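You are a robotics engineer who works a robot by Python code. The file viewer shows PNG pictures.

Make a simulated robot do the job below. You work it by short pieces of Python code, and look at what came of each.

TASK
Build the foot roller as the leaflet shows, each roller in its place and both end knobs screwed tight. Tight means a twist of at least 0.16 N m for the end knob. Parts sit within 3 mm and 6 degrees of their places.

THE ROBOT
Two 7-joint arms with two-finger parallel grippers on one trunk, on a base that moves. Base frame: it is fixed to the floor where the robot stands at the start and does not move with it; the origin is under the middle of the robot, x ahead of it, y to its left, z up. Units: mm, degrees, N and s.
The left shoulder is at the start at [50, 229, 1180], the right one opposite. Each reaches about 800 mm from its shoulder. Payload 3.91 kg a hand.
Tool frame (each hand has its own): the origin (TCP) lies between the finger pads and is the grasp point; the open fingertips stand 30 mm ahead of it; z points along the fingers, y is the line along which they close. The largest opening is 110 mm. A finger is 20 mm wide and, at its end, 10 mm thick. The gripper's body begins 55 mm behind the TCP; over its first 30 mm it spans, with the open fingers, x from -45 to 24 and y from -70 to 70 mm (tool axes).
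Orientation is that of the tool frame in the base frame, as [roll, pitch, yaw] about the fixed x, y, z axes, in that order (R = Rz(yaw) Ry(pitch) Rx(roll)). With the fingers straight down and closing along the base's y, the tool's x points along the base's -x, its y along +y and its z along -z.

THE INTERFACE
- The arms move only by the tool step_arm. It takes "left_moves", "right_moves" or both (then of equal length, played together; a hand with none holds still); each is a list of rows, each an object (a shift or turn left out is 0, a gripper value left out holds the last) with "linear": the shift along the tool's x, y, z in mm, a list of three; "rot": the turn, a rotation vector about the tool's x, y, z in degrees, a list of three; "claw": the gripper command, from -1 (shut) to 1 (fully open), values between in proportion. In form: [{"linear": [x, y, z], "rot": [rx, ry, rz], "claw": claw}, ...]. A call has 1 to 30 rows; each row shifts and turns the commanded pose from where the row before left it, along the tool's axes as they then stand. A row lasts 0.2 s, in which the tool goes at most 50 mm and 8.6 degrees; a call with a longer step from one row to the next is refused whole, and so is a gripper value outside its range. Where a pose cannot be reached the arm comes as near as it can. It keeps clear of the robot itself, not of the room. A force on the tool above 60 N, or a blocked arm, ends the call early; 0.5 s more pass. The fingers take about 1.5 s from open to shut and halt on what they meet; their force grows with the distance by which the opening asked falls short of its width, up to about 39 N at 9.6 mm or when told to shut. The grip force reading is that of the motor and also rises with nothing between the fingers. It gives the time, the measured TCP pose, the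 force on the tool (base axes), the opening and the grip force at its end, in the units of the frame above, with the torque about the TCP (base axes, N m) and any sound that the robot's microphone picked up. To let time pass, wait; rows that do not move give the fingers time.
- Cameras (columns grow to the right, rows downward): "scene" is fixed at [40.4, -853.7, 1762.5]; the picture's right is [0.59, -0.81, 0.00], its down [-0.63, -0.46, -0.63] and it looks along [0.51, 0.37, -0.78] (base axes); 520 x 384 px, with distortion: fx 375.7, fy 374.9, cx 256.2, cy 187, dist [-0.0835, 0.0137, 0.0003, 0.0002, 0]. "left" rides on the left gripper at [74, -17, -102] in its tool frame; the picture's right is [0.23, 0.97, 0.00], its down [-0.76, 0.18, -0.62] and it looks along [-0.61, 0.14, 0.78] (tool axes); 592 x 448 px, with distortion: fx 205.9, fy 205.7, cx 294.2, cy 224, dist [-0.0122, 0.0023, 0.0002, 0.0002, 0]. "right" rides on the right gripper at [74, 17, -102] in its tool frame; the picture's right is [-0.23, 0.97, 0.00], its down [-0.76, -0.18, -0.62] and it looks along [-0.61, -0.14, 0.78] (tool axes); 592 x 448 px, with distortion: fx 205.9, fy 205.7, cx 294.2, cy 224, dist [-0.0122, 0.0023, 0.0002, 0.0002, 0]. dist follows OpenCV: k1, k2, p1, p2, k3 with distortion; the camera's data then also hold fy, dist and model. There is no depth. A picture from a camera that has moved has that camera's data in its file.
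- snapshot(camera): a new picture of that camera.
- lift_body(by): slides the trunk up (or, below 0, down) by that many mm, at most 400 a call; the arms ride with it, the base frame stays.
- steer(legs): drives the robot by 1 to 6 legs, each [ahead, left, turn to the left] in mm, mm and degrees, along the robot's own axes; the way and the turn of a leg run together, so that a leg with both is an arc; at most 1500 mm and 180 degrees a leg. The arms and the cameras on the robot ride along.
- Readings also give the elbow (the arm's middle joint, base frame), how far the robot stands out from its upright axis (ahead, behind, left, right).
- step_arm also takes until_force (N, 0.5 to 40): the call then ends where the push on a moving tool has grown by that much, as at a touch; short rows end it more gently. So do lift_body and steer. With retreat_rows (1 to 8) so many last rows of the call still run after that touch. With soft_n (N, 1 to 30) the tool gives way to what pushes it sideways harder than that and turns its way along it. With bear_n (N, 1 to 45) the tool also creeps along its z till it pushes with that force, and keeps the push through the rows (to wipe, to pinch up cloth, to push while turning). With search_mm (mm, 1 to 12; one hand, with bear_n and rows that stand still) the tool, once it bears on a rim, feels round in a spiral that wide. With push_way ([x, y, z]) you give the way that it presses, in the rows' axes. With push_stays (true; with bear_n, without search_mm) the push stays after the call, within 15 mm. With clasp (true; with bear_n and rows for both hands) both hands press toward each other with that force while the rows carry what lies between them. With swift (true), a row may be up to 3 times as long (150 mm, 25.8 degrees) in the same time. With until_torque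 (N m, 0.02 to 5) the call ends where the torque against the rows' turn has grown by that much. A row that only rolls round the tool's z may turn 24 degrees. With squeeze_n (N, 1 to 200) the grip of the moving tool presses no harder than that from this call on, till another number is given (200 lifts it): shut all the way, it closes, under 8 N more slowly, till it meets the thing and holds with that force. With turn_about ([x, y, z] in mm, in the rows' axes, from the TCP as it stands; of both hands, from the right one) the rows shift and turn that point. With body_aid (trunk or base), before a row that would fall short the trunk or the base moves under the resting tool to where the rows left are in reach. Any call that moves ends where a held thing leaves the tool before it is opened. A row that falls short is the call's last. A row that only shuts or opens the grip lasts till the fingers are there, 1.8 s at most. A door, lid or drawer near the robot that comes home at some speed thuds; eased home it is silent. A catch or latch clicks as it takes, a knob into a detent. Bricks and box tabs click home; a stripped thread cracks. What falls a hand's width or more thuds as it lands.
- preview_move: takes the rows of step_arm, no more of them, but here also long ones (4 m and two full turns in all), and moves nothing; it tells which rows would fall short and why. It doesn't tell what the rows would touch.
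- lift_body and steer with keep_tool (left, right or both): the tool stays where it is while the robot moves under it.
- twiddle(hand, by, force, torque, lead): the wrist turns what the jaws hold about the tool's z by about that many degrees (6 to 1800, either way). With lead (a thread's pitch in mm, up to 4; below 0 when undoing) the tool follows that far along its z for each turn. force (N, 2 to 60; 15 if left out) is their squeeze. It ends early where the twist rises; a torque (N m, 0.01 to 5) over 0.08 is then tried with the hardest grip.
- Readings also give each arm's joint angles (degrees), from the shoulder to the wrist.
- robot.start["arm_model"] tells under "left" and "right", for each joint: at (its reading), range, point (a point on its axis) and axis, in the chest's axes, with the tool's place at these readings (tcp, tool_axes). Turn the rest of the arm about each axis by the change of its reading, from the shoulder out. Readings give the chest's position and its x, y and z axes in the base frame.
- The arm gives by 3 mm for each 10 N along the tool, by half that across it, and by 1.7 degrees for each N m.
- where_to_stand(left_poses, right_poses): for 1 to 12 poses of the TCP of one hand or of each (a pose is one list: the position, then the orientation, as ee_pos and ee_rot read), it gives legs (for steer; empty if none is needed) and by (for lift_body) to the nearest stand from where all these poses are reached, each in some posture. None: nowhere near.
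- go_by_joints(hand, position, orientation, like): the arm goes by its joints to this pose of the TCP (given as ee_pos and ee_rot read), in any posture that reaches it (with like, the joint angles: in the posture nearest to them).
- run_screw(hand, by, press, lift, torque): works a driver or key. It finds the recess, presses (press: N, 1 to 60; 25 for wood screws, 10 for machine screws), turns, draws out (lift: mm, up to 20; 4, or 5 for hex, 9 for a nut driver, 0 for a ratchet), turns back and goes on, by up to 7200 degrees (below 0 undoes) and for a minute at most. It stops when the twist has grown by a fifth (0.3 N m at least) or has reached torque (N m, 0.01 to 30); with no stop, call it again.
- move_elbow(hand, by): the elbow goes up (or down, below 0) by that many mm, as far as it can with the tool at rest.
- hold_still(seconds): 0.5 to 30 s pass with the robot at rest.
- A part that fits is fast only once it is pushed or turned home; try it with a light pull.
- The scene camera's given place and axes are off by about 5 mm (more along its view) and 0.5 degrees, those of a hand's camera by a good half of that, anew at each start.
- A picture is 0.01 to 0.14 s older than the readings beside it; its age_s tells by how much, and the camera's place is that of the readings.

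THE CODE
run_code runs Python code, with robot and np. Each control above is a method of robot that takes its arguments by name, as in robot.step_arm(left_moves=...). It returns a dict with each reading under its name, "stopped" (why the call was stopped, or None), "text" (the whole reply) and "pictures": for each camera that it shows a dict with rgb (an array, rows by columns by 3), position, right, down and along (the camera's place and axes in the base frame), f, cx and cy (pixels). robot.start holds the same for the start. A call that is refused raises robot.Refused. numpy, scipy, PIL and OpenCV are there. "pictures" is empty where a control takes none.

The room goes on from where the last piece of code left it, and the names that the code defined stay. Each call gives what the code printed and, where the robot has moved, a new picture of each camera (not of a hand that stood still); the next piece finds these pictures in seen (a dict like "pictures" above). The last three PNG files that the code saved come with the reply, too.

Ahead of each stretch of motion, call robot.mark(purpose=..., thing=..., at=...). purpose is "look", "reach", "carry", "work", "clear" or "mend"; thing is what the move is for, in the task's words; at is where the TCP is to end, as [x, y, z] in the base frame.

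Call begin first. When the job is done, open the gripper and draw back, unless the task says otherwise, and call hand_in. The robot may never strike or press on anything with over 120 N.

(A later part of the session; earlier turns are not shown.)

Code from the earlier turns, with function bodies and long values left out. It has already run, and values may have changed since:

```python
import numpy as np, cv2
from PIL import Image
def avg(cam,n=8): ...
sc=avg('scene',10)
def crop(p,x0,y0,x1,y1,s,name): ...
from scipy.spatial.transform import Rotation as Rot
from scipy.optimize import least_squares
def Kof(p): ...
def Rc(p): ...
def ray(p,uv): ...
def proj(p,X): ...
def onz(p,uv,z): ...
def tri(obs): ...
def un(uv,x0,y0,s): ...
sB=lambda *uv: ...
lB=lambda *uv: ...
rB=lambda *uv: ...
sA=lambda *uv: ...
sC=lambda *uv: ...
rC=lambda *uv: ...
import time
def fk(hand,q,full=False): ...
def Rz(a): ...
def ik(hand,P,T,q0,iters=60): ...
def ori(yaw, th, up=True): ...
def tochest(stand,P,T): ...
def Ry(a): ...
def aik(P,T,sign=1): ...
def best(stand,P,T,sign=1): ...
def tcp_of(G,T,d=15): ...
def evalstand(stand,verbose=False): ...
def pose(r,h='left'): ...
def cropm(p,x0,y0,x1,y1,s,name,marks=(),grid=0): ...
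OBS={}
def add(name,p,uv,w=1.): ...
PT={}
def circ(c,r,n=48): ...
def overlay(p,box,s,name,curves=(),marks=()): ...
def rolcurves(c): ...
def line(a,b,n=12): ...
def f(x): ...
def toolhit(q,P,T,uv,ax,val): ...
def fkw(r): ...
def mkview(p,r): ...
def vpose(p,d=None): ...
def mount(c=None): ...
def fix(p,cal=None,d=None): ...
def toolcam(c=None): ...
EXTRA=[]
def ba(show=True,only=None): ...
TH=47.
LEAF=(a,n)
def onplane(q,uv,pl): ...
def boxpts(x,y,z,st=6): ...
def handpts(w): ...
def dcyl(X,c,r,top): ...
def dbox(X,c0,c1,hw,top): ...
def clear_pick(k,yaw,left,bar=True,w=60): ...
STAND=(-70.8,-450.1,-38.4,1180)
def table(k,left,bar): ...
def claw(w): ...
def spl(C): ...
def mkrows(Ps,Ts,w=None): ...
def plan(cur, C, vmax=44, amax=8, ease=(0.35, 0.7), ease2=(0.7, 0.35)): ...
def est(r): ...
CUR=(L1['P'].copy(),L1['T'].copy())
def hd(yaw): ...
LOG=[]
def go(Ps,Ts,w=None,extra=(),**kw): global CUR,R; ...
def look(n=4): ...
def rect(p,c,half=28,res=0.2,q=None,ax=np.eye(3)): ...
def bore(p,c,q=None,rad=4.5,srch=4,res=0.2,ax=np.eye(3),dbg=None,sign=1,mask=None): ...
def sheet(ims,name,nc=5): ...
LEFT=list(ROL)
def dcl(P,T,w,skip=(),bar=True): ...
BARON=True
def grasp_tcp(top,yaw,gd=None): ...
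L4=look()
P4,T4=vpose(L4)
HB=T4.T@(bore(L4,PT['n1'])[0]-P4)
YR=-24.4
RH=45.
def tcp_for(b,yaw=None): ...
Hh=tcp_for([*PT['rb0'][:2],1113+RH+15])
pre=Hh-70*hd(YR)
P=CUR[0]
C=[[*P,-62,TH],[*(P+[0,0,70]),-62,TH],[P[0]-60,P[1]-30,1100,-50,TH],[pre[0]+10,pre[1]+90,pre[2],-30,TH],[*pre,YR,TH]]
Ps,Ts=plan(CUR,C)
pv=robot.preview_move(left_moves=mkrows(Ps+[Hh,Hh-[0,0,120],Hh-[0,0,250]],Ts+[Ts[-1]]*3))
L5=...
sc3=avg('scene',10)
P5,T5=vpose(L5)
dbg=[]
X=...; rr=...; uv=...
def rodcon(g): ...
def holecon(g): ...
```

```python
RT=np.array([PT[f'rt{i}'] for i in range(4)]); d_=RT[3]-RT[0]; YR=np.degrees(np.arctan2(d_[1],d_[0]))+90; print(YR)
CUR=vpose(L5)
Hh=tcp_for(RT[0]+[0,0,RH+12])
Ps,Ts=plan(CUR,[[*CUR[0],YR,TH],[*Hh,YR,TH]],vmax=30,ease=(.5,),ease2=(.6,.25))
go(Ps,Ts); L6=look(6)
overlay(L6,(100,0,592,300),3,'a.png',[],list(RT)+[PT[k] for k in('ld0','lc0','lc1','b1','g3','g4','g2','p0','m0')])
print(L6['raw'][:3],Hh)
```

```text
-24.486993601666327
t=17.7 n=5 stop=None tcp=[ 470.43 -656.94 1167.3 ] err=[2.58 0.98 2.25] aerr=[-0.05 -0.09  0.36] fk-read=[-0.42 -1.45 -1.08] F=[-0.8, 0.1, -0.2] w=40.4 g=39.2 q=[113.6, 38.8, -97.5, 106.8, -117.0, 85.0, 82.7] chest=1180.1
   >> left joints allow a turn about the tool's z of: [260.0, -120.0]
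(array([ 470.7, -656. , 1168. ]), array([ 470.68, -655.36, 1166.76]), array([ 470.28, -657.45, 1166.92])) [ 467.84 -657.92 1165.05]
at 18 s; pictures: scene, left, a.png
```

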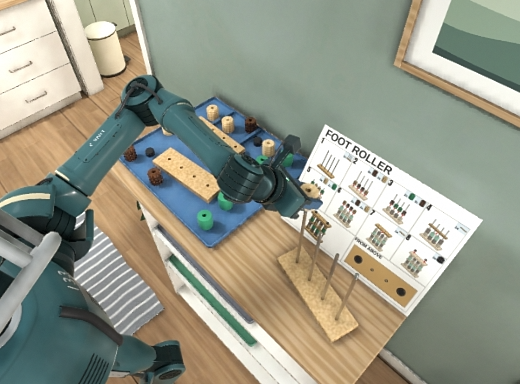

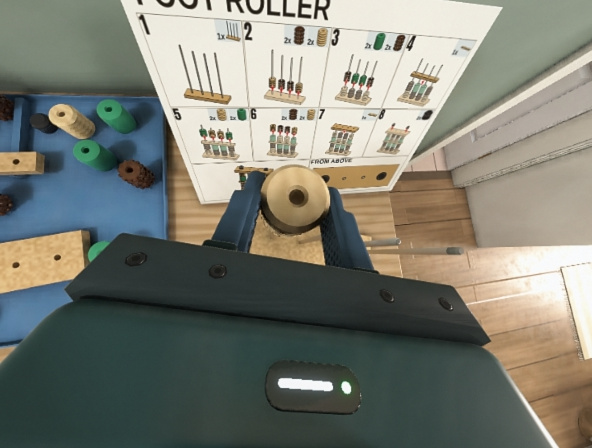

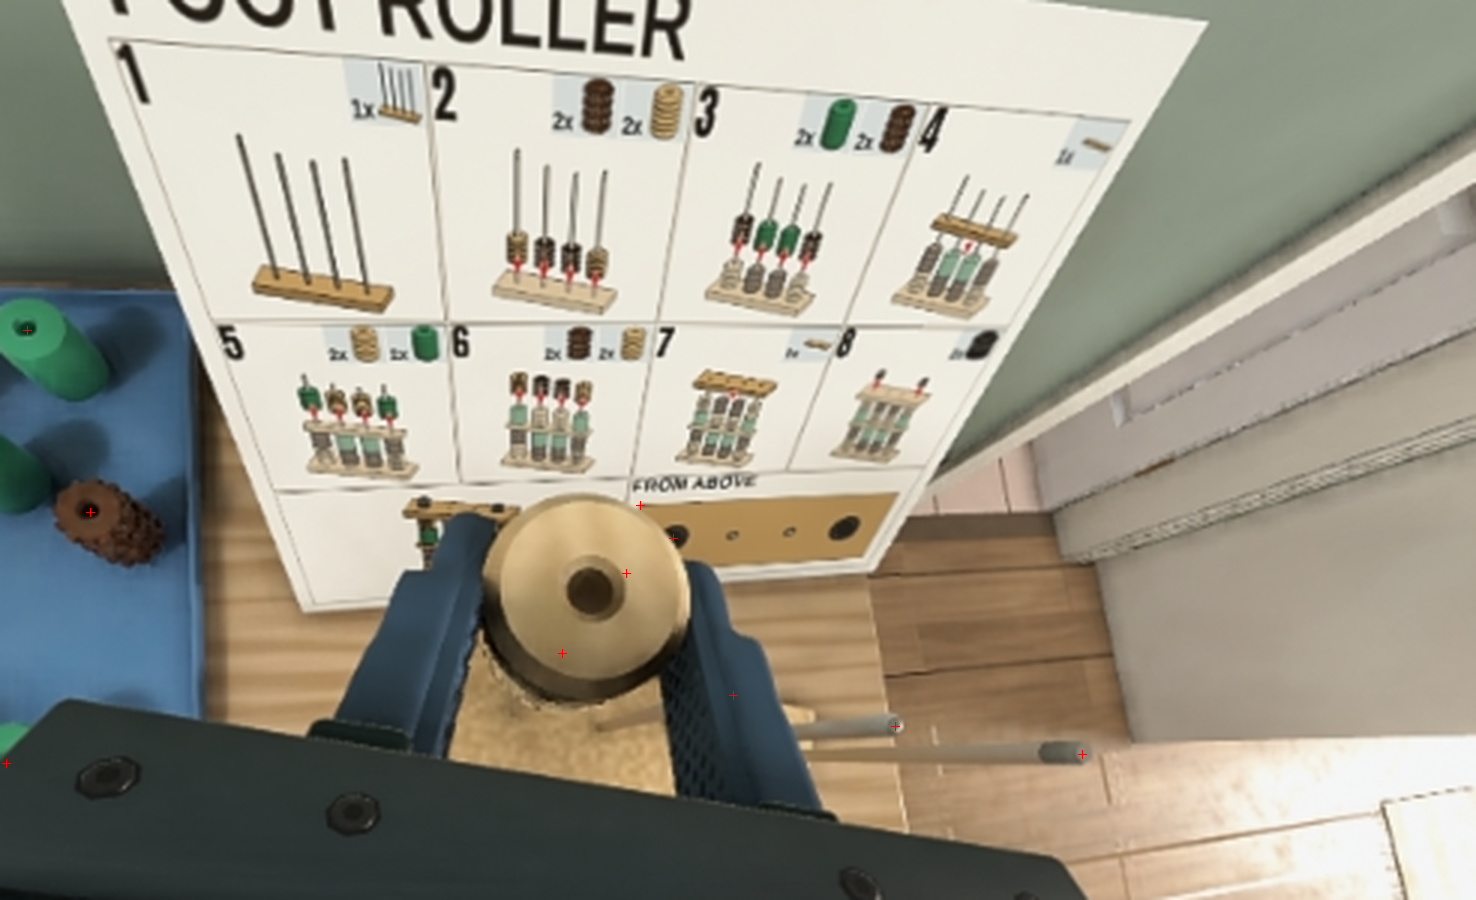

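```python
CMD=(Ps[-1]+(pre-vpose(L5)[0]),Ts[-1]@vpose(L5)[1].T@ori(-24.4,TH))
# leaflet frame
a_=np.array([578.,-546,860]); n_=LEAF[1].copy(); a_=a_-n_*((a_-PT['ld0'])@n_)
ex=np.cross(n_,[0,0,1.]); ex/=np.linalg.norm(ex); ex*=-np.sign(ex[1]); ey=np.cross(n_,ex); ey*=np.sign(ey[2]); LAX=np.stack([ex,ey,n_],1); LC=a_+ex*210+ey*150
def lrect(p,q=None): return rect(p,LC,230,.7,q,LAX)
def l2w(uv): return LC+(uv[0]*.7-230)*LAX[:,0]-(uv[1]*.7-230)*LAX[:,1]
A5,A6,As=lrect(L5),lrect(L6),lrect(sc)
Image.fromarray(np.hstack([A5,A6,As])[90:570]).save('a.png')
overlay(L6,(370,225,480,270),12,'b.png',[],RT)
```

```text
at 18 s; pictures: a.png, b.png
```

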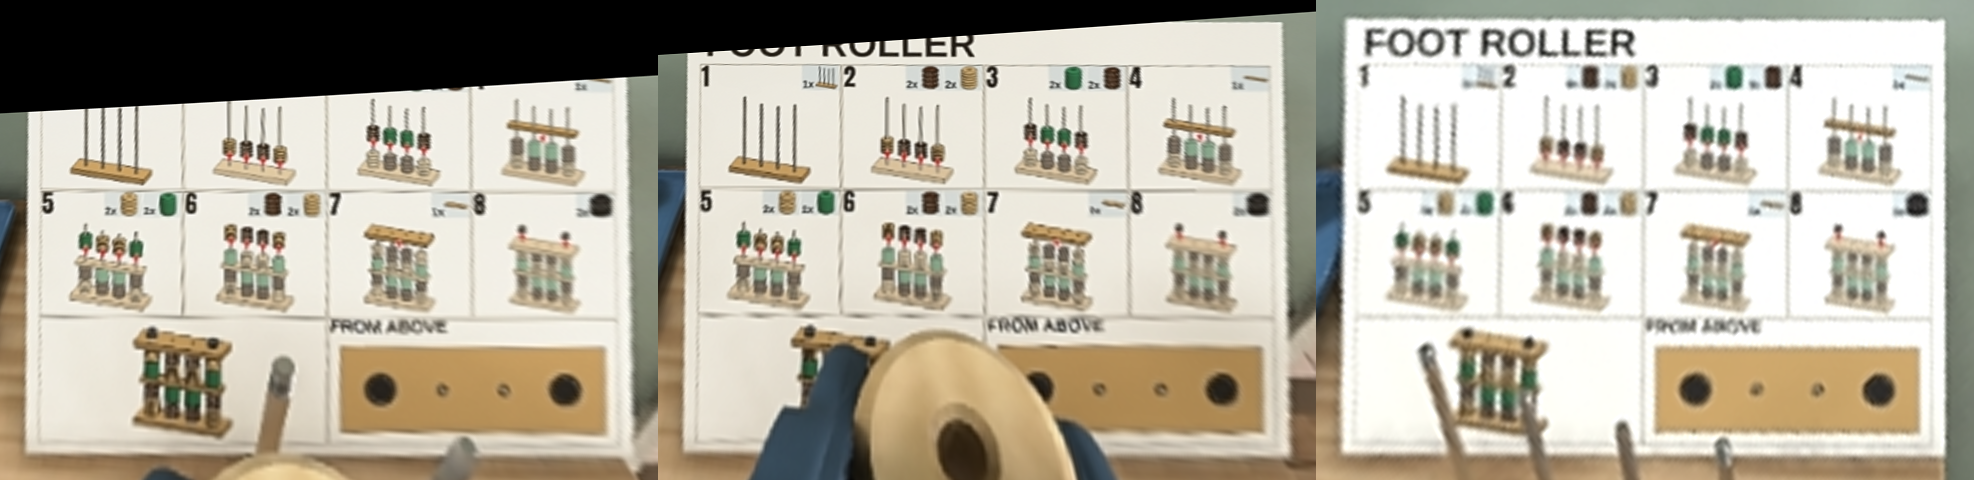

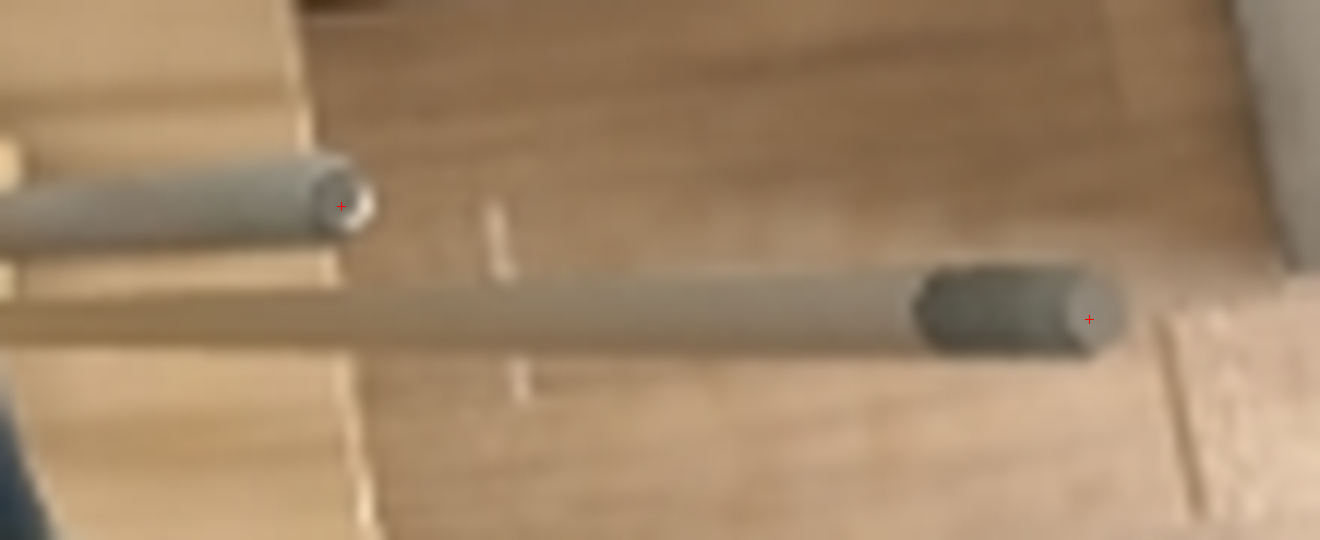

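```python
def gray(a): return cv2.GaussianBlur(a.astype(np.float32).mean(2),(0,0),1.0)
def match(A,B,uv,h=18,s=9):
    x,y=int(uv[0]),int(uv[1]); t=A[y-h:y+h+1,x-h:x+h+1]; w=B[y-h-s:y+h+s+1,x-h-s:x+h+s+1]
    if w.min()<1 or t.min()<1: return None,0
    c=cv2.matchTemplate(w,t,cv2.TM_CCOEFF_NORMED); j,i=np.unravel_index(c.argmax(),c.shape)
    if not(0<i<2*s and 0<j<2*s): return None,0
    z=c[j-1:j+2,i-1:i+2].astype(float); g=np.array([z[1,2]-z[1,0],z[2,1]-z[0,1]])/2
    hxy=(z[2,2]+z[0,0]-z[0,2]-z[2,0])/4; Hs=np.array([[z[1,2]-2*z[1,1]+z[1,0],hxy],[hxy,z[2,1]-2*z[1,1]+z[0,1]]]); d=-np.linalg.solve(Hs,g)
    return np.array([x+i-s+d[0],y+j-s+d[1]]),c.max()
LF=[(49,77),(191,79),(335,80),(480,81),(166,80),(272,77),(312,77),(415,78),(454,79),(112,168),(255,152),(398,138),(545,132),(52,203),(182,204),(128,204),(272,204),(325,204),(470,206),(598,206),(112,248),(255,243),(400,238),(545,238),(565,390),(504,390),(420,326),(112,295),(255,295),(400,295)]
LF=[np.array([x,y+90]) for x,y in LF]
G6=gray(A6); q6,q5,qs=fix(L6),fix(L5),fix(sc); G5=gray(A5); Gs=gray(As)
for i,uv in enumerate(LF):
    o=[]
    for v,qq,G in((L5,q5,G5),(sc,qs,Gs)):
        m,c=match(G6,G,uv)
        if m is not None and c>.8: o.append((v,proj(qq,l2w(m)),2 if v is L5 else 1.2))
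    if o:
        add(f'lf{i}',L6,proj(q6,l2w(uv)),2); PT[f'lf{i}']=l2w(uv)
        for v,p_,w in o: add(f'lf{i}',v,p_,w)
LFN=[k for k in OBS if k[:2]=='lf']; print(len(LFN))
def leafcon(g):
    X=np.array([g(k) for k in LFN+['ld0','lc0','lc1']]); Y=(X-LC)@LAX; A=np.c_[Y[:,:2],np.ones(len(Y))]
    return (Y[:,2]-A@np.linalg.lstsq(A,Y[:,2],rcond=None)[0])/.1
EXTRA[:]=[rodcon,holecon,leafcon]
add('rt2',L6,un((338,199),370,225,12),1.5); add('rt3',L6,un((1093,310),370,225,12),1.2)
for k in('b1','g3','g4','n2','p0','p1','m0'):
    X,uv,rr,e,s=bore(L6,PT[k]); print(k,X-PT[k],round(rr,2),round(e,2)); add(k,L6,uv,1.2)
t0=time.time(); ba(only=['rt','m0','m1','m2','p0','p3','ld']); print(time.time()-t0)
P6,T6=vpose(L6); X,uv,rr,e,s=bore(L6,P6+T6@HB); print('bore',X,'off',X-PT['rt0'],uv)
```

```text
30
b1 [1.26 0.13 0.  ] 4.71 0.13
g3 [1.35 0.55 0.  ] 4.56 0.15
g4 [ 1.22 -0.2   0.  ] 4.62 0.1
n2 [1.51 0.28 0.  ] 4.37 0.07
p0 [1.04 1.04 0.  ] 4.77 0.11
p1 [0.95 0.75 0.  ] 4.74 0.05
m0 [0.9  1.41 0.  ] 4.62 0.09
s n1(0.2,0.5) m0(0.0,-0.4) m2(-0.4,-0.2) 
l  [-0.32 -0.01  0.23  0.01 -0.   -0.09]
r  
l g2(-0.4,0.1) g3(-0.4,-0.3) n1(0.5,0.1) b6(-0.5,-0.1) p0(0.4,-0.2) m0(0.6,0.2) [ 0.55  0.24 -0.   -0.    0.02  0.02]
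l  [-0.13  0.26  0.61  0.02 -0.01 -0.04]
l bc2(0.3,0.5) bc3(0.6,0.3) rt2(-0.3,-0.5) rt3(0.4,0.4) [-0.46 -0.23  0.22 -0.01  0.03 -0.01]
l rb0(-0.8,-0.1) [ 0.12 -0.17 -0.49 -0.01  0.    0.06]
l  [ 0.7  -0.12 -0.13 -0.02  0.    0.02]
l  [-0.52  0.05 -0.35 -0.02  0.01  0.01]
s rt0(-0.1,-0.5) rt1(-0.4,0.7) 
fingers [ 0.33  0.03  0.06 -0.31 -0.23 -0.54 -0.75 -0.35]
{'s': array([ 5.65,  3.9 ,  3.76,  0.05, -0.39, -0.22]), 'l': array([ 1.73,  0.94,  4.95,  0.23, -0.26, -0.12]), 'r': array([ 2.99,  1.57,  0.92, -0.14,  0.09, -0.07])} [909.38 876.67] sd [0.32 0.36 0.81 0.05 0.04 0.06] [0.86 0.93] mount [ 70.67 -14.45 -98.72]
{'p0': (532.6, -306.7, 880.3), 'p3': (541.8, -132.8, 880.3), 'm0': (705.5, -276.8, 890.8), 'm1': (714.5, -219.5, 890.8), 'm2': (723.5, -162.2, 890.8), 'rt0': (477.8, -663.0, 1112.7), 'rt1': (453.8, -715.8, 1098.2), 'rt2': (429.8, -768.6, 1098.2), 'rt3': (405.8, -821.5, 1112.7), 'ld0': (564.4, -791.3, 902.1)}
9.80681586265564
bore [ 480.04 -661.38 1170.33] off [ 2.26  1.6  57.64] [296.22 196.55]
at 18 s; pictures: none, as the robot has not moved
```

```python
RT=np.array([PT[f'rt{i}'] for i in range(4)])
P4,T4=vpose(L4); HB=T4.T@(bore(L4,PT['n1'])[0]-P4); X=bore(L6,P6+T6@HB)[0]; off=X-RT[0]; print(HB,off)
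print('tilt of roller axis',T6@T4.T@[0,0,1]*57.3)
def go(Ps,Ts,w=None,extra=(),**kw):
    global CMD,R
    rows=mkrows(Ps,Ts,w)+list(extra)
    R=robot.step_arm(left_moves=rows,**kw); e=est(R); LOG.append((R['time'],Ps[-1],Ts[-1],{k:v for k,v in R.items() if k!='pictures'}))
    dp=e[0]-Ps[-1]; da=np.degrees(Rot.from_matrix(e[1]@Ts[-1].T).as_rotvec())
    print(f"t={R['time']} n={len(rows)} stop={R['stopped']} tcp={e[0]} err={dp} aerr={da} F={R['left_ft_force']} M={R['left_ft_torque']} w={R['left_width']} g={R['left_grip_force']} q={R['left_joint angles']} chest={R['chest position'][2]}")
    std=('time','left_','right_','trunk','robot x','stands','chest','at ','left joints')
    for l in R['text'].split('\n'):
        if l and (not l.startswith(std) or 'left_mean' in l): print('   >>',l)
    CMD=e if R['stopped'] else (np.array(Ps[-1]),Ts[-1])
    return R
P,T=CMD; c=np.array([-off[0],-off[1],0])
Ps=[P,P+c*.7-[0,0,2],P+c-[0,0,6]]+[P+c-[0,0,z] for z in(10,14,18,22,27,32)]
go(Ps,[T]*len(Ps),until_force=3)
L7=look()
```

```text
[10.57  0.3   5.22] [ 2.11  1.76 58.3 ]
tilt of roller axis [-0.12 -0.03 57.3 ]
t=20.0 n=8 stop=stopped in row 8 (left hand): the force on the tool changed by as much as was asked; the commanded pose now lies on the row's line, as far along as the tool got tcp=[ 468.36 -659.24 1141.04] err=[0.42 0.8  5.44] aerr=[ 0.07 -0.01  0.12] F=[-0.3, 0.2, 0.3] M=[-0.04, 0.03, 0.01] w=40.4 g=38.3 q=[111.8, 38.7, -99.8, 108.2, -119.6, 83.3, 85.7] chest=1180.3
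   >> stopped in row 8 (left hand): the force on the tool changed by as much as was asked; the commanded pose now lies on the row's line, as far along as the tool got
at 20 s; pictures: scene, left
```

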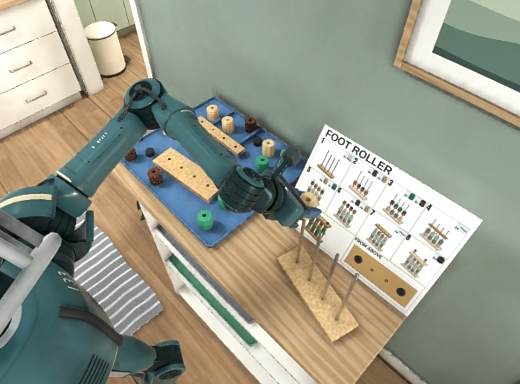

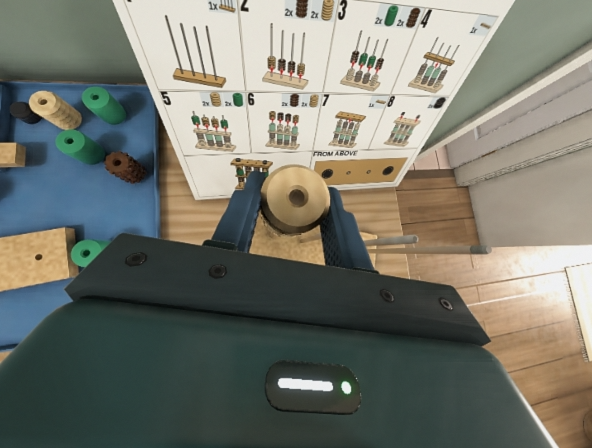

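```python
X=np.array([PT[k] for k in LFN]); cen=X.mean(0); n_=np.linalg.svd(X-cen)[2][2]; n_*=np.sign(n_[2]); LC=LC-n_*((LC-cen)@n_)
ex=np.cross(n_,[0,0,1.]); ex/=np.linalg.norm(ex); ex*=-np.sign(ex[1]); ey=np.cross(n_,ex); ey*=np.sign(ey[2]); LAX=np.stack([ex,ey,n_],1)
GREF=gray(lrect(L6)); LF=[np.round([(((PT[k]-LC)@LAX)[0]+230)/.7,(230-((PT[k]-LC)@LAX)[1])/.7]) for k in LFN]
def locate(v,pts=(),quiet=False):
    for it in range(2):
        q=fix(v); G=gray(lrect(v,q)); W=[];U=[];Wt=[]
        for uv in LF:
            m,c=match(GREF,G,uv)
            if m is not None and c>.9: W.append(l2w(uv)); U.append(proj(q,l2w(m))); Wt.append(1/.2)
        for X,uv,s in pts: W.append(X);U.append(uv);Wt.append(1/s)
        if len(W)<2: print('locate: too few'); return
        W=np.array(W);U=np.array(U);Wt=np.array(Wt)
        s=least_squares(lambda d:np.r_[((proj(fix(v,None,d),W)-U)*Wt[:,None]).ravel(),d/[.7,.7,.7,.06,.06,.06]],v['d'],loss='soft_l1'); v['d']=s.x
    e=proj(fix(v),W)-U
    if not quiet: print('located',len(W),'rms',round(float(np.sqrt((e**2).mean())),2),'d',v['d'],'-fk',vpose(v)[0]-v['raw'][2])
def held(v):
    P,T=vpose(v); X,uv,rr,e,s=bore(v,P+T@HB); return X,uv,T.T@(X-P)-HB,rr,e
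locate(L7); X,uv,dh,rr,e=held(L7); print(X,X-RT[0],uv,dh,rr)
overlay(L7,(370,220,500,270),10,'b.png',[],RT)
overlay(L7,(240,150,350,260),8,'a.png')
```

```text
located 20 rms 0.05 d [-0.12  0.3  -0.98  0.02  0.01  0.  ] -fk [-0.1   0.97 -1.65]
[ 478.42 -663.34 1143.87] [ 0.64 -0.36 31.18] [296.24 196.57] [-0.03 -0.03 -0.03] 4.615936823373793
at 20 s; pictures: b.png, a.png
```

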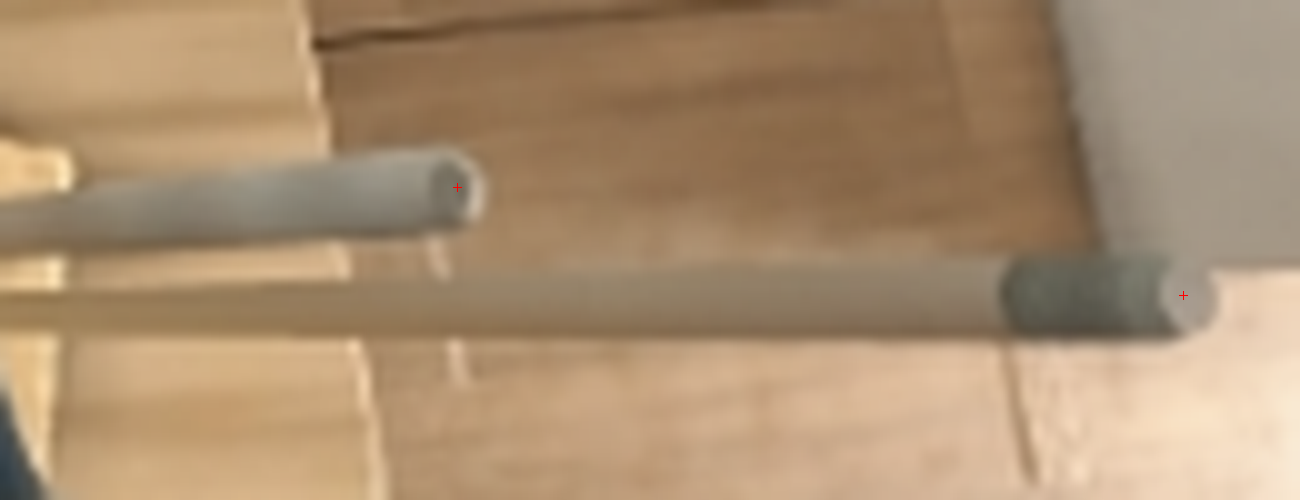

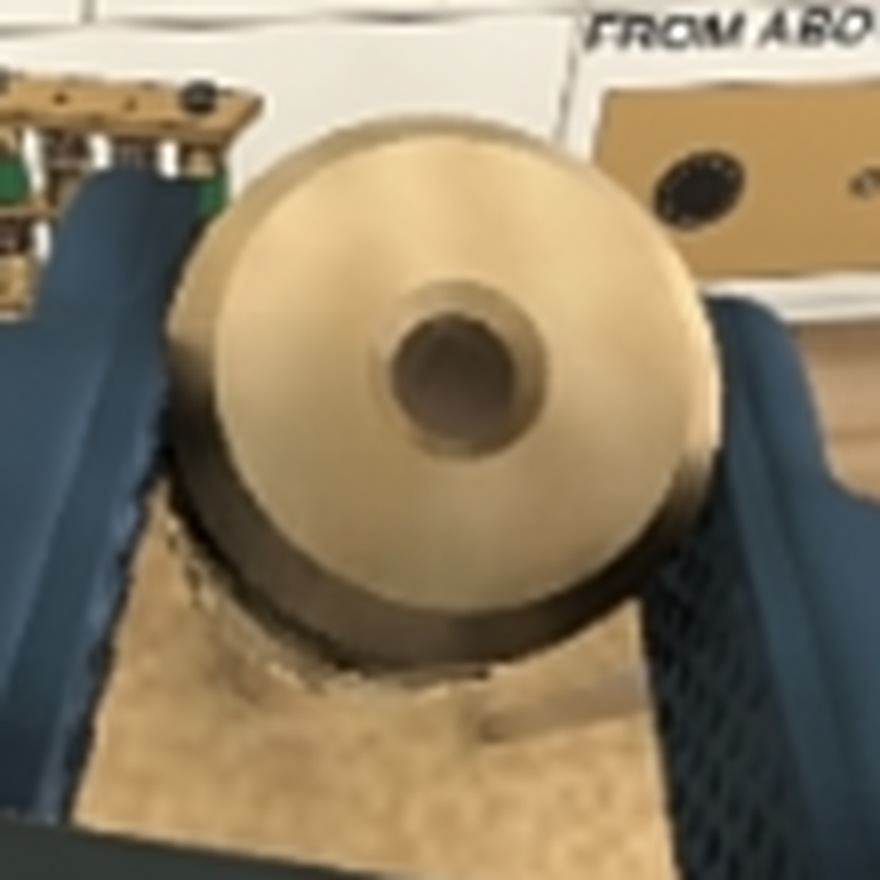

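```python
P=np.array([*Ps[-1][:2],vpose(L7)[0][2]]); T=Ts[-1] if False else LOG[-1][2]; CMD=(P,T)
c=np.array([-.5,.3,0])
Ps=[P]+[P+c-[0,0,z] for z in(3,8,13,18,23,28,33)]
go(Ps,[T]*len(Ps),until_force=6)
L8=look(); locate(L8); P8,T8=vpose(L8); print('bore-rod',P8+T8@HB-RT[0])
overlay(L8,(240,150,350,260),8,'a.png',[],[RT[0],P8+T8@HB])
overlay(L8,(370,220,540,270),7,'b.png',[],RT)
```

```text
t=21.8 n=7 stop=None tcp=[ 466.98 -659.6  1108.08] err=[-0.47  0.14  1.4 ] aerr=[ 0.1  -0.14  0.17] F=[-0.4, 0.2, -0.1] M=[0.01, 0.01, -0.02] w=40.4 g=38.6 q=[108.4, 38.9, -101.5, 110.1, -123.9, 82.1, 89.0] chest=1180.4
located 20 rms 0.05 d [-0.21  0.43 -1.1   0.01  0.02 -0.  ] -fk [ 0.15  0.78 -1.75]
bore-rod [-0.95 -0.6  -1.89]
at 22 s; pictures: scene, left, a.png, b.png
```

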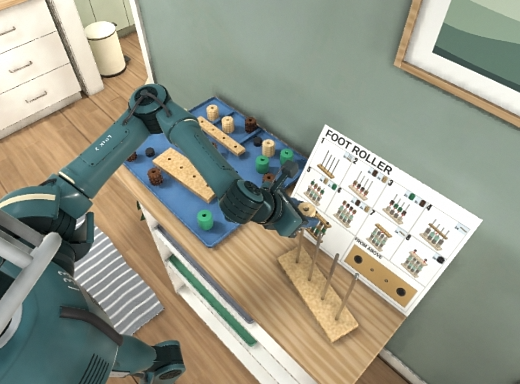

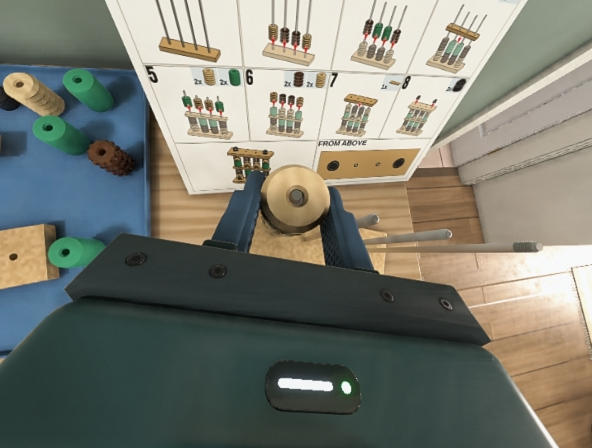

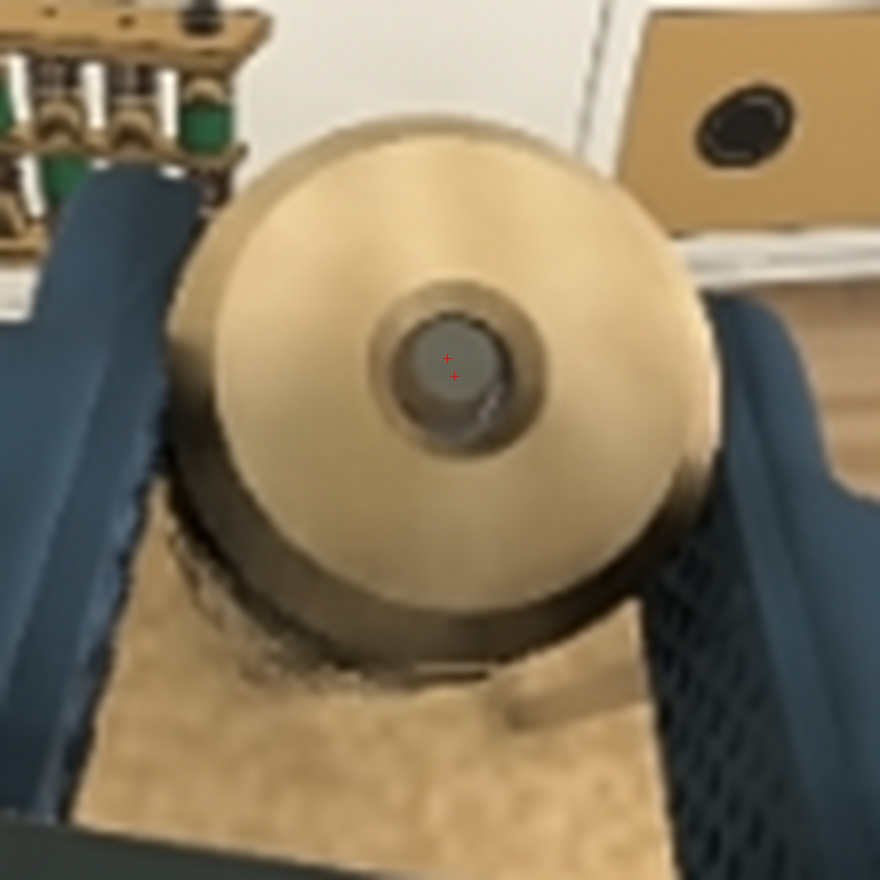

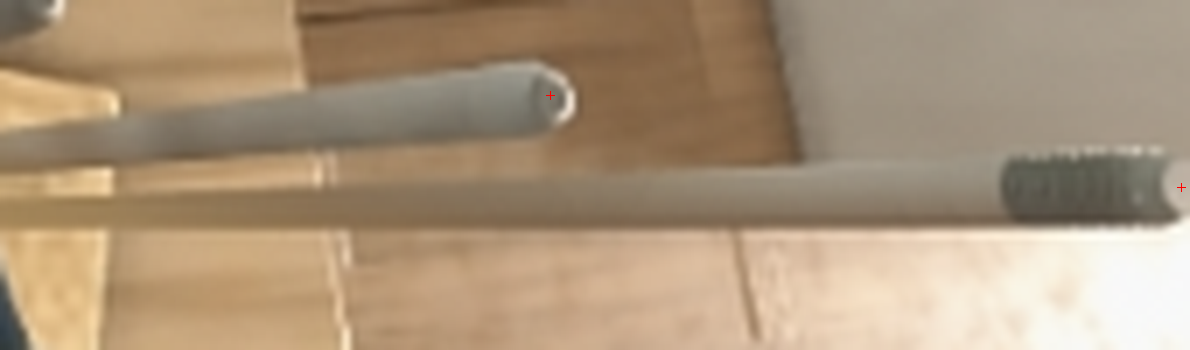

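```python
P,T=CMD; c=np.array([.5,0,0]); dz=(P8+T8@HB)[2]-(876.7+RH)+3
zs=np.r_[np.linspace(0,dz-12,10)[1:],dz-8,dz-4,dz]
Ps=[P]+[P+c-[0,0,z] for z in zs]
go(Ps,[T]*len(Ps),until_force=6)
L9=look(); P9,T9=vpose(L9); print('bore',P9+T9@HB)
overlay(L9,(0,0,592,300),2,'a.png',[np.linspace([*RT[i][:2],876.7],[*RT[i][:2],1000],12) for i in range(4)])
sc4=avg('scene',4); sc4['cam']='s'; overlay(sc4,(220,180,380,350),6,'b.png',[],list(RT))
```

```text
t=30.1 n=12 stop=None tcp=[ 467.33 -658.51  917.92] err=[-0.62  1.23  3.33] aerr=[ 0.06 -0.2   0.1 ] F=[-0.5, 1.3, 5.5] M=[0.04, 0.07, -0.05] w=40.4 g=39.0 q=[88.1, 35.2, -112.9, 105.4, -148.6, 72.3, 104.8] chest=1181.2
bore [ 477.05 -663.    922.02]
at 30 s; pictures: scene, left, a.png, b.png
```

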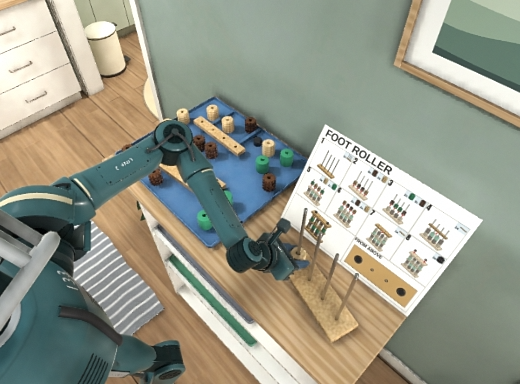

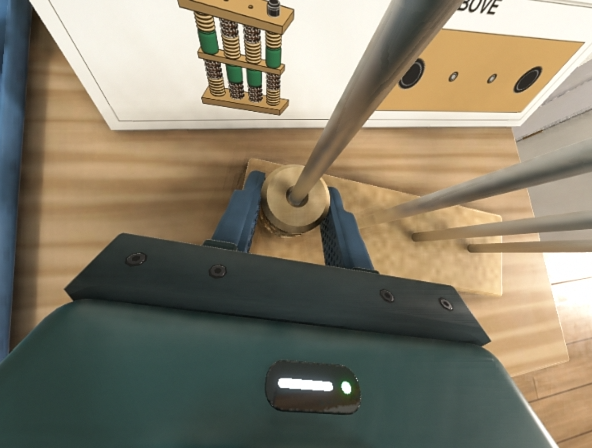

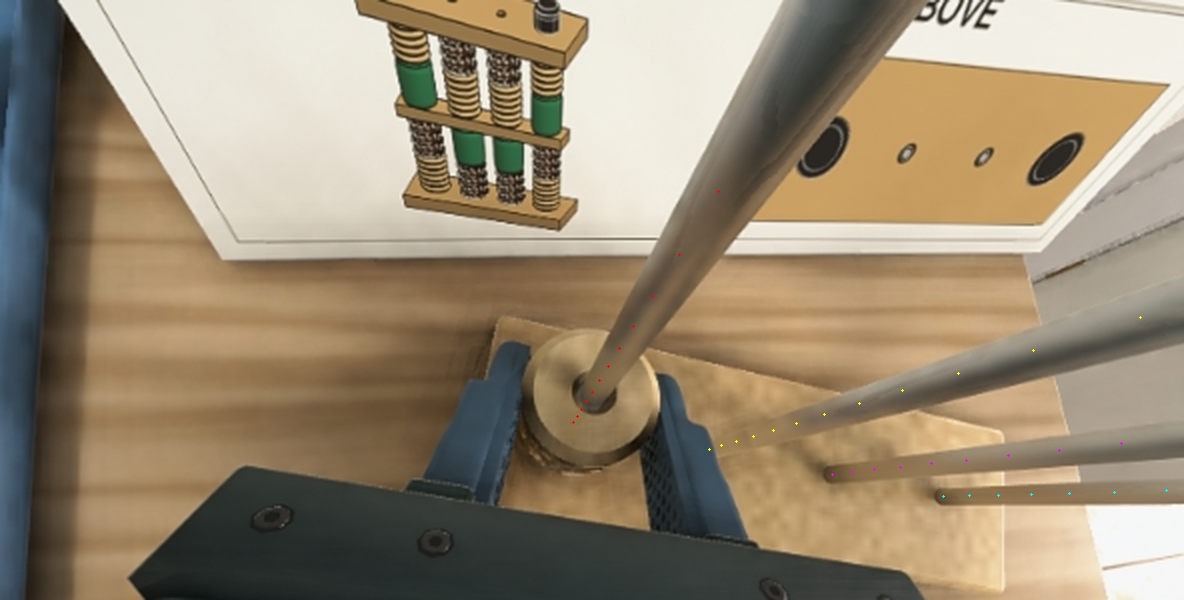

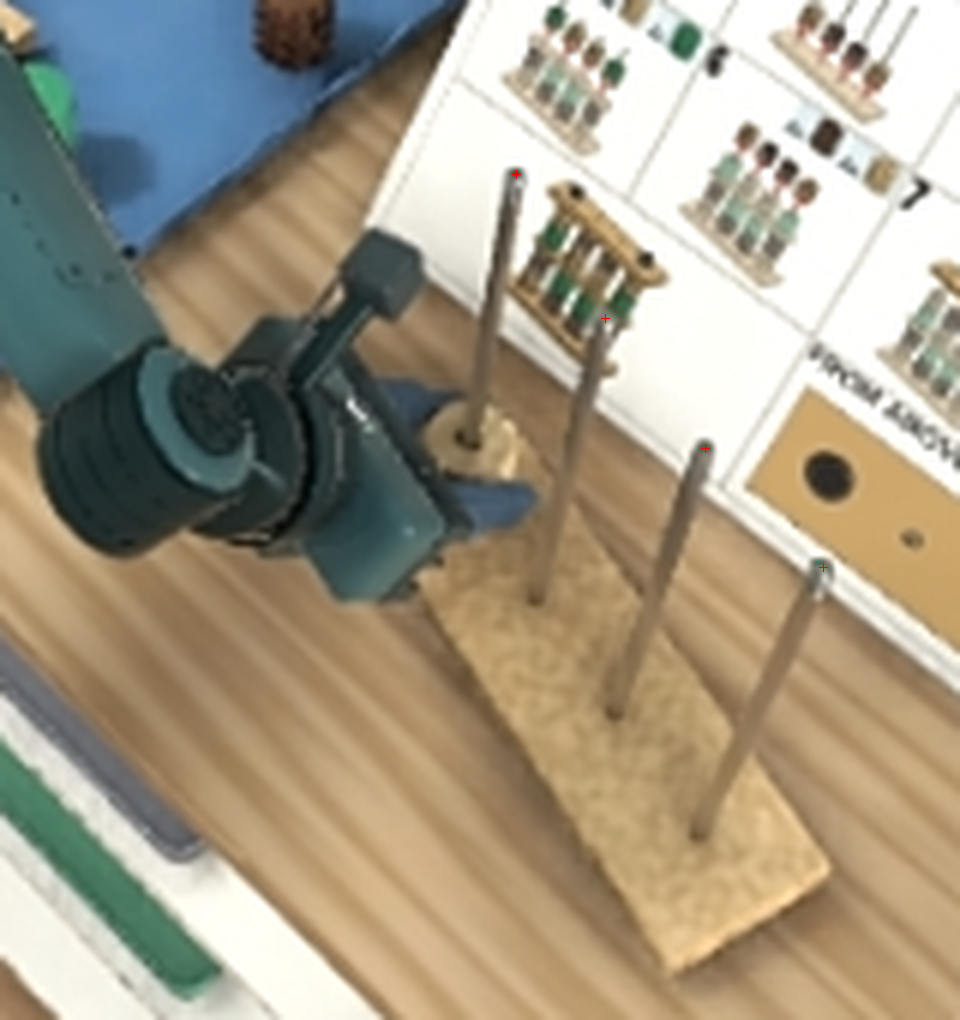

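```python
def up(p,uv,h,k=8):
    g=np.arange(-h*k,h*k+1)/k; return cv2.remap(p['rgb'].astype(np.float32).mean(2),(uv[0]+g[None,:]+0*g[:,None]).astype(np.float32),(uv[1]+g[:,None]+0*g[None,:]).astype(np.float32),cv2.INTER_CUBIC)
def basemove(s):
    q=fix(sc3); o=[]
    for i in(0,2,3):
        uv=proj(q,RT[i]-[0,0,2]); t=up(sc3,uv,3); w=up(s,uv,6); c=cv2.matchTemplate(w,t,cv2.TM_CCOEFF_NORMED); j,k=np.unravel_index(c.argmax(),c.shape)
        d=(np.array([k,j])-24)/8.
        if 0<j<48 and 0<k<48: d+=np.array([(c[j,k-1]-c[j,k+1])/(c[j,k-1]-2*c[j,k]+c[j,k+1]),(c[j-1,k]-c[j+1,k])/(c[j-1,k]-2*c[j,k]+c[j+1,k])])/16
        o.append(np.r_[(onz(q,uv+d,RT[i,2])-onz(q,uv,RT[i,2]))[:2],c.max()])
    return np.array(o)
print(basemove(sc).ravel(),basemove(sc4).ravel())
def scn(n=5):
    s=avg('scene',n); s['cam']='s'; return s
X,uv,rr,e,s=bore(sc4,PT['b2'],srch=8); print('b2',X,s); 
if s>.15: PT['b2']=X
def YT(T): return np.degrees(np.arctan2(T[1,2],T[0,2]))
def release(what,w=49,back=48,rise=22):
    P,T=CMD; E=P-back*hd(YR)+[0,0,rise]
    robot.mark(purpose='clear',thing=what,at=[float(a) for a in E])
    f=np.array([0,.15,.55,1]); Ps=[P+(E-P)*a for a in f]
    rows=[{'claw':claw(w)}]+mkrows(Ps,[T]*4)
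    go([E],[T],extra=rows)
def check(Ps,Ts):
    t=robot.preview_move(left_moves=mkrows(Ps,Ts))['text']
    assert 'every row is in reach' in t, t
def to_hover(k,yaw,what,gd=None):
    global Vh
    P,T=CMD; Gp=grasp_tcp(PT[k],yaw,gd); H=Gp+[0,0,52]-14*hd(yaw); zt=max(1000,min(P[2],1060))
    m=P-25*hd(YR)+[0,0,max(20,zt-P[2])]+[25,55,0]
    C=[[*P,YR,TH],[*m,YR,TH],[m[0]*.6+H[0]*.4,max(-520,m[1]*.5+H[1]*.5),zt+15,(YR+yaw)/2,TH],[*(H+[0,0,45]-15*hd(yaw)),yaw,TH],[*H,yaw,TH]]
    Ps,Ts=plan(CMD,C,ease=(.5,)); cl=min(dcl(P,T,62,bar=BARON)[0] for P,T in zip(Ps,Ts)); cr=min(drod(P,T,62) for P,T in zip(Ps,Ts)); print('clear',cl,'rods',round(cr,1)); assert cl>12 and cr>15
    check(Ps+[Gp],Ts+[Ts[-1]])
    robot.mark(purpose='reach',thing=what,at=[float(a) for a in Gp])
    go(Ps,Ts,62); Vh=look(3)
def drod(P,T,w):
    X=P+np.vstack([handpts(w),boxpts((55,100),(-35,5),(-130,-88))])@T.T
    return min(dcyl(X,RT[i],4,RT[i,2]) for i in range(4))
for y in range(-70,-10,10): print(y,dcl(grasp_tcp(PT['b2'],y),ori(y,TH),60,['b2']),best(STAND,grasp_tcp(PT['b2'],y),ori(y,TH))[0],dcl(grasp_tcp(PT['b3'],y),ori(y,TH),60,['b3']),dcl(grasp_tcp(PT['b1'],y),ori(y,TH),60,['b1']))
overlay(sc4,(110,85,320,260),5,'a.png',[],[PT[k] for k in LEFT])
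```

```text
[-0.04 -0.01  1.   -0.05 -0.07  1.   -0.01 -0.17  0.97] [-0.09  0.12  0.99 -0.08  0.13  0.99 -0.06 -0.03  0.98]
b2 [ 646.52 -221.36  908.3 ] 0.3709086266209618
-70 (np.float64(-0.0), 'b3') 56.43030401869956 (np.float64(12.0), 'b2') (np.float64(0.9), 'g3')
-60 (np.float64(-3.9), 'b3') 54.207825836774646 (np.float64(6.3), 'b2') (np.float64(4.6), 'g3')
-50 (np.float64(-6.6), 'b3') 51.69925576917862 (np.float64(0.7), 'b2') (np.float64(8.4), 'g3')
-40 (np.float64(-9.4), 'b3') 48.81384530699194 (np.float64(-5.9), 'b2') (np.float64(10.0), 'g3')
-30 (np.float64(-12.1), 'b3') 47.73384003460478 (np.float64(-11.4), 'b2') (np.float64(11.9), 'g3')
-20 (np.float64(-14.8), 'b3') 38.715466214670585 (np.float64(-11.6), 'b2') (np.float64(11.8), 'g3')
at 30 s; pictures: a.png
```

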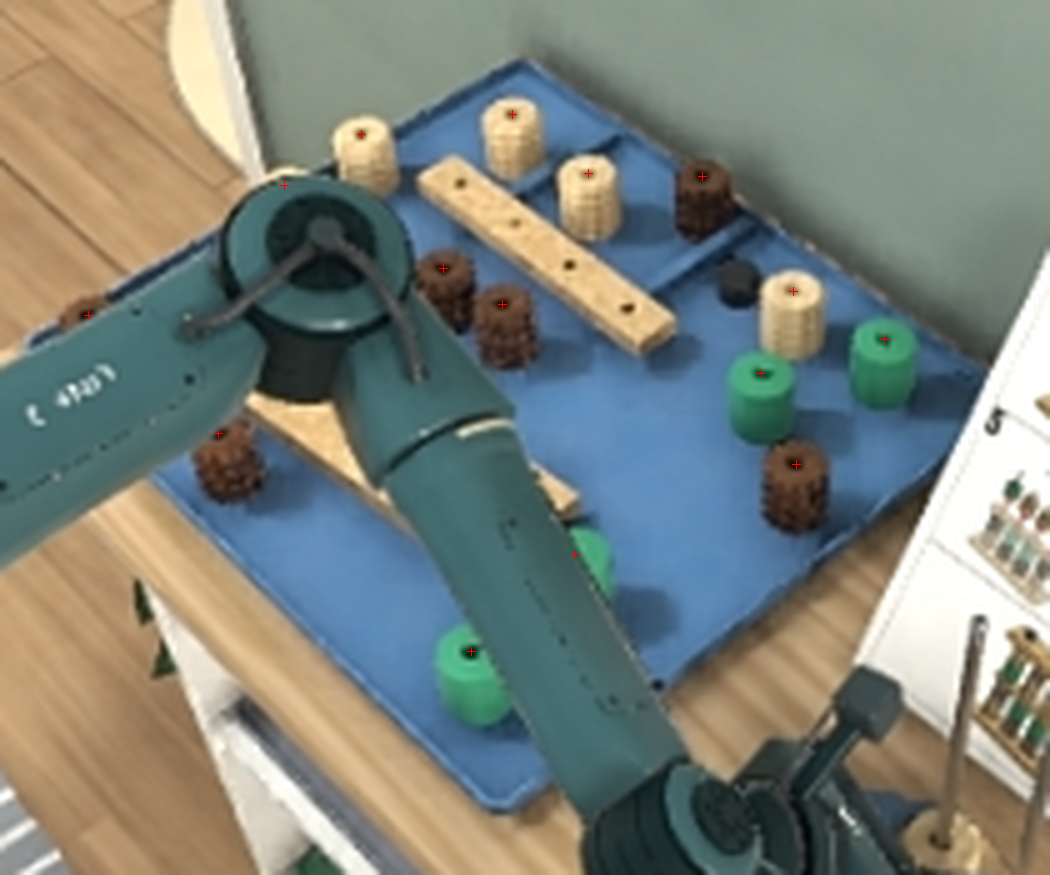

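```python
release('natural roller (layer 1, rod 1)',49)
to_hover('b1',-38,'brown roller (layer 1)')
dbg=[]; X,uv,rr,e,s=bore(Vh,PT['b1'],dbg=dbg,srch=6); print(X-PT['b1'],rr,e,s); sheet(dbg,'a.png')
s5=scn(); print(basemove(s5).ravel())
```

```text
t=32.0 n=4 stop=None tcp=[ 424.96 -639.59  937.49] err=[0.7  0.26 0.9 ] aerr=[-0.03 -0.12  0.06] F=[-0.1, -0.2, -0.4] M=[0.01, 0.01, 0.03] w=49.6 g=0.1 q=[89.0, 37.0, -111.5, 116.1, -148.6, 80.7, 108.0] chest=1181.1
clear 23.3 rods 29.5
t=34.5 n=10 stop=None tcp=[ 625.71 -435.2   961.09] err=[-1.42  1.45  1.9 ] aerr=[0.   0.22 0.19] F=[-0.8, 0.6, 0.0] M=[0.04, 0.01, 0.02] w=62.5 g=0.0 q=[100.3, 79.0, -118.4, 101.0, -123.8, 31.1, 44.1] chest=1181.7
[-1.1 -0.5  0. ] 5.428204078180897 0.1641912953161061 0.39621473941674806
[-0.08  0.11  0.99  0.07  0.13  0.99 -0.04  0.    0.98]
at 35 s; pictures: scene, left, a.png
```

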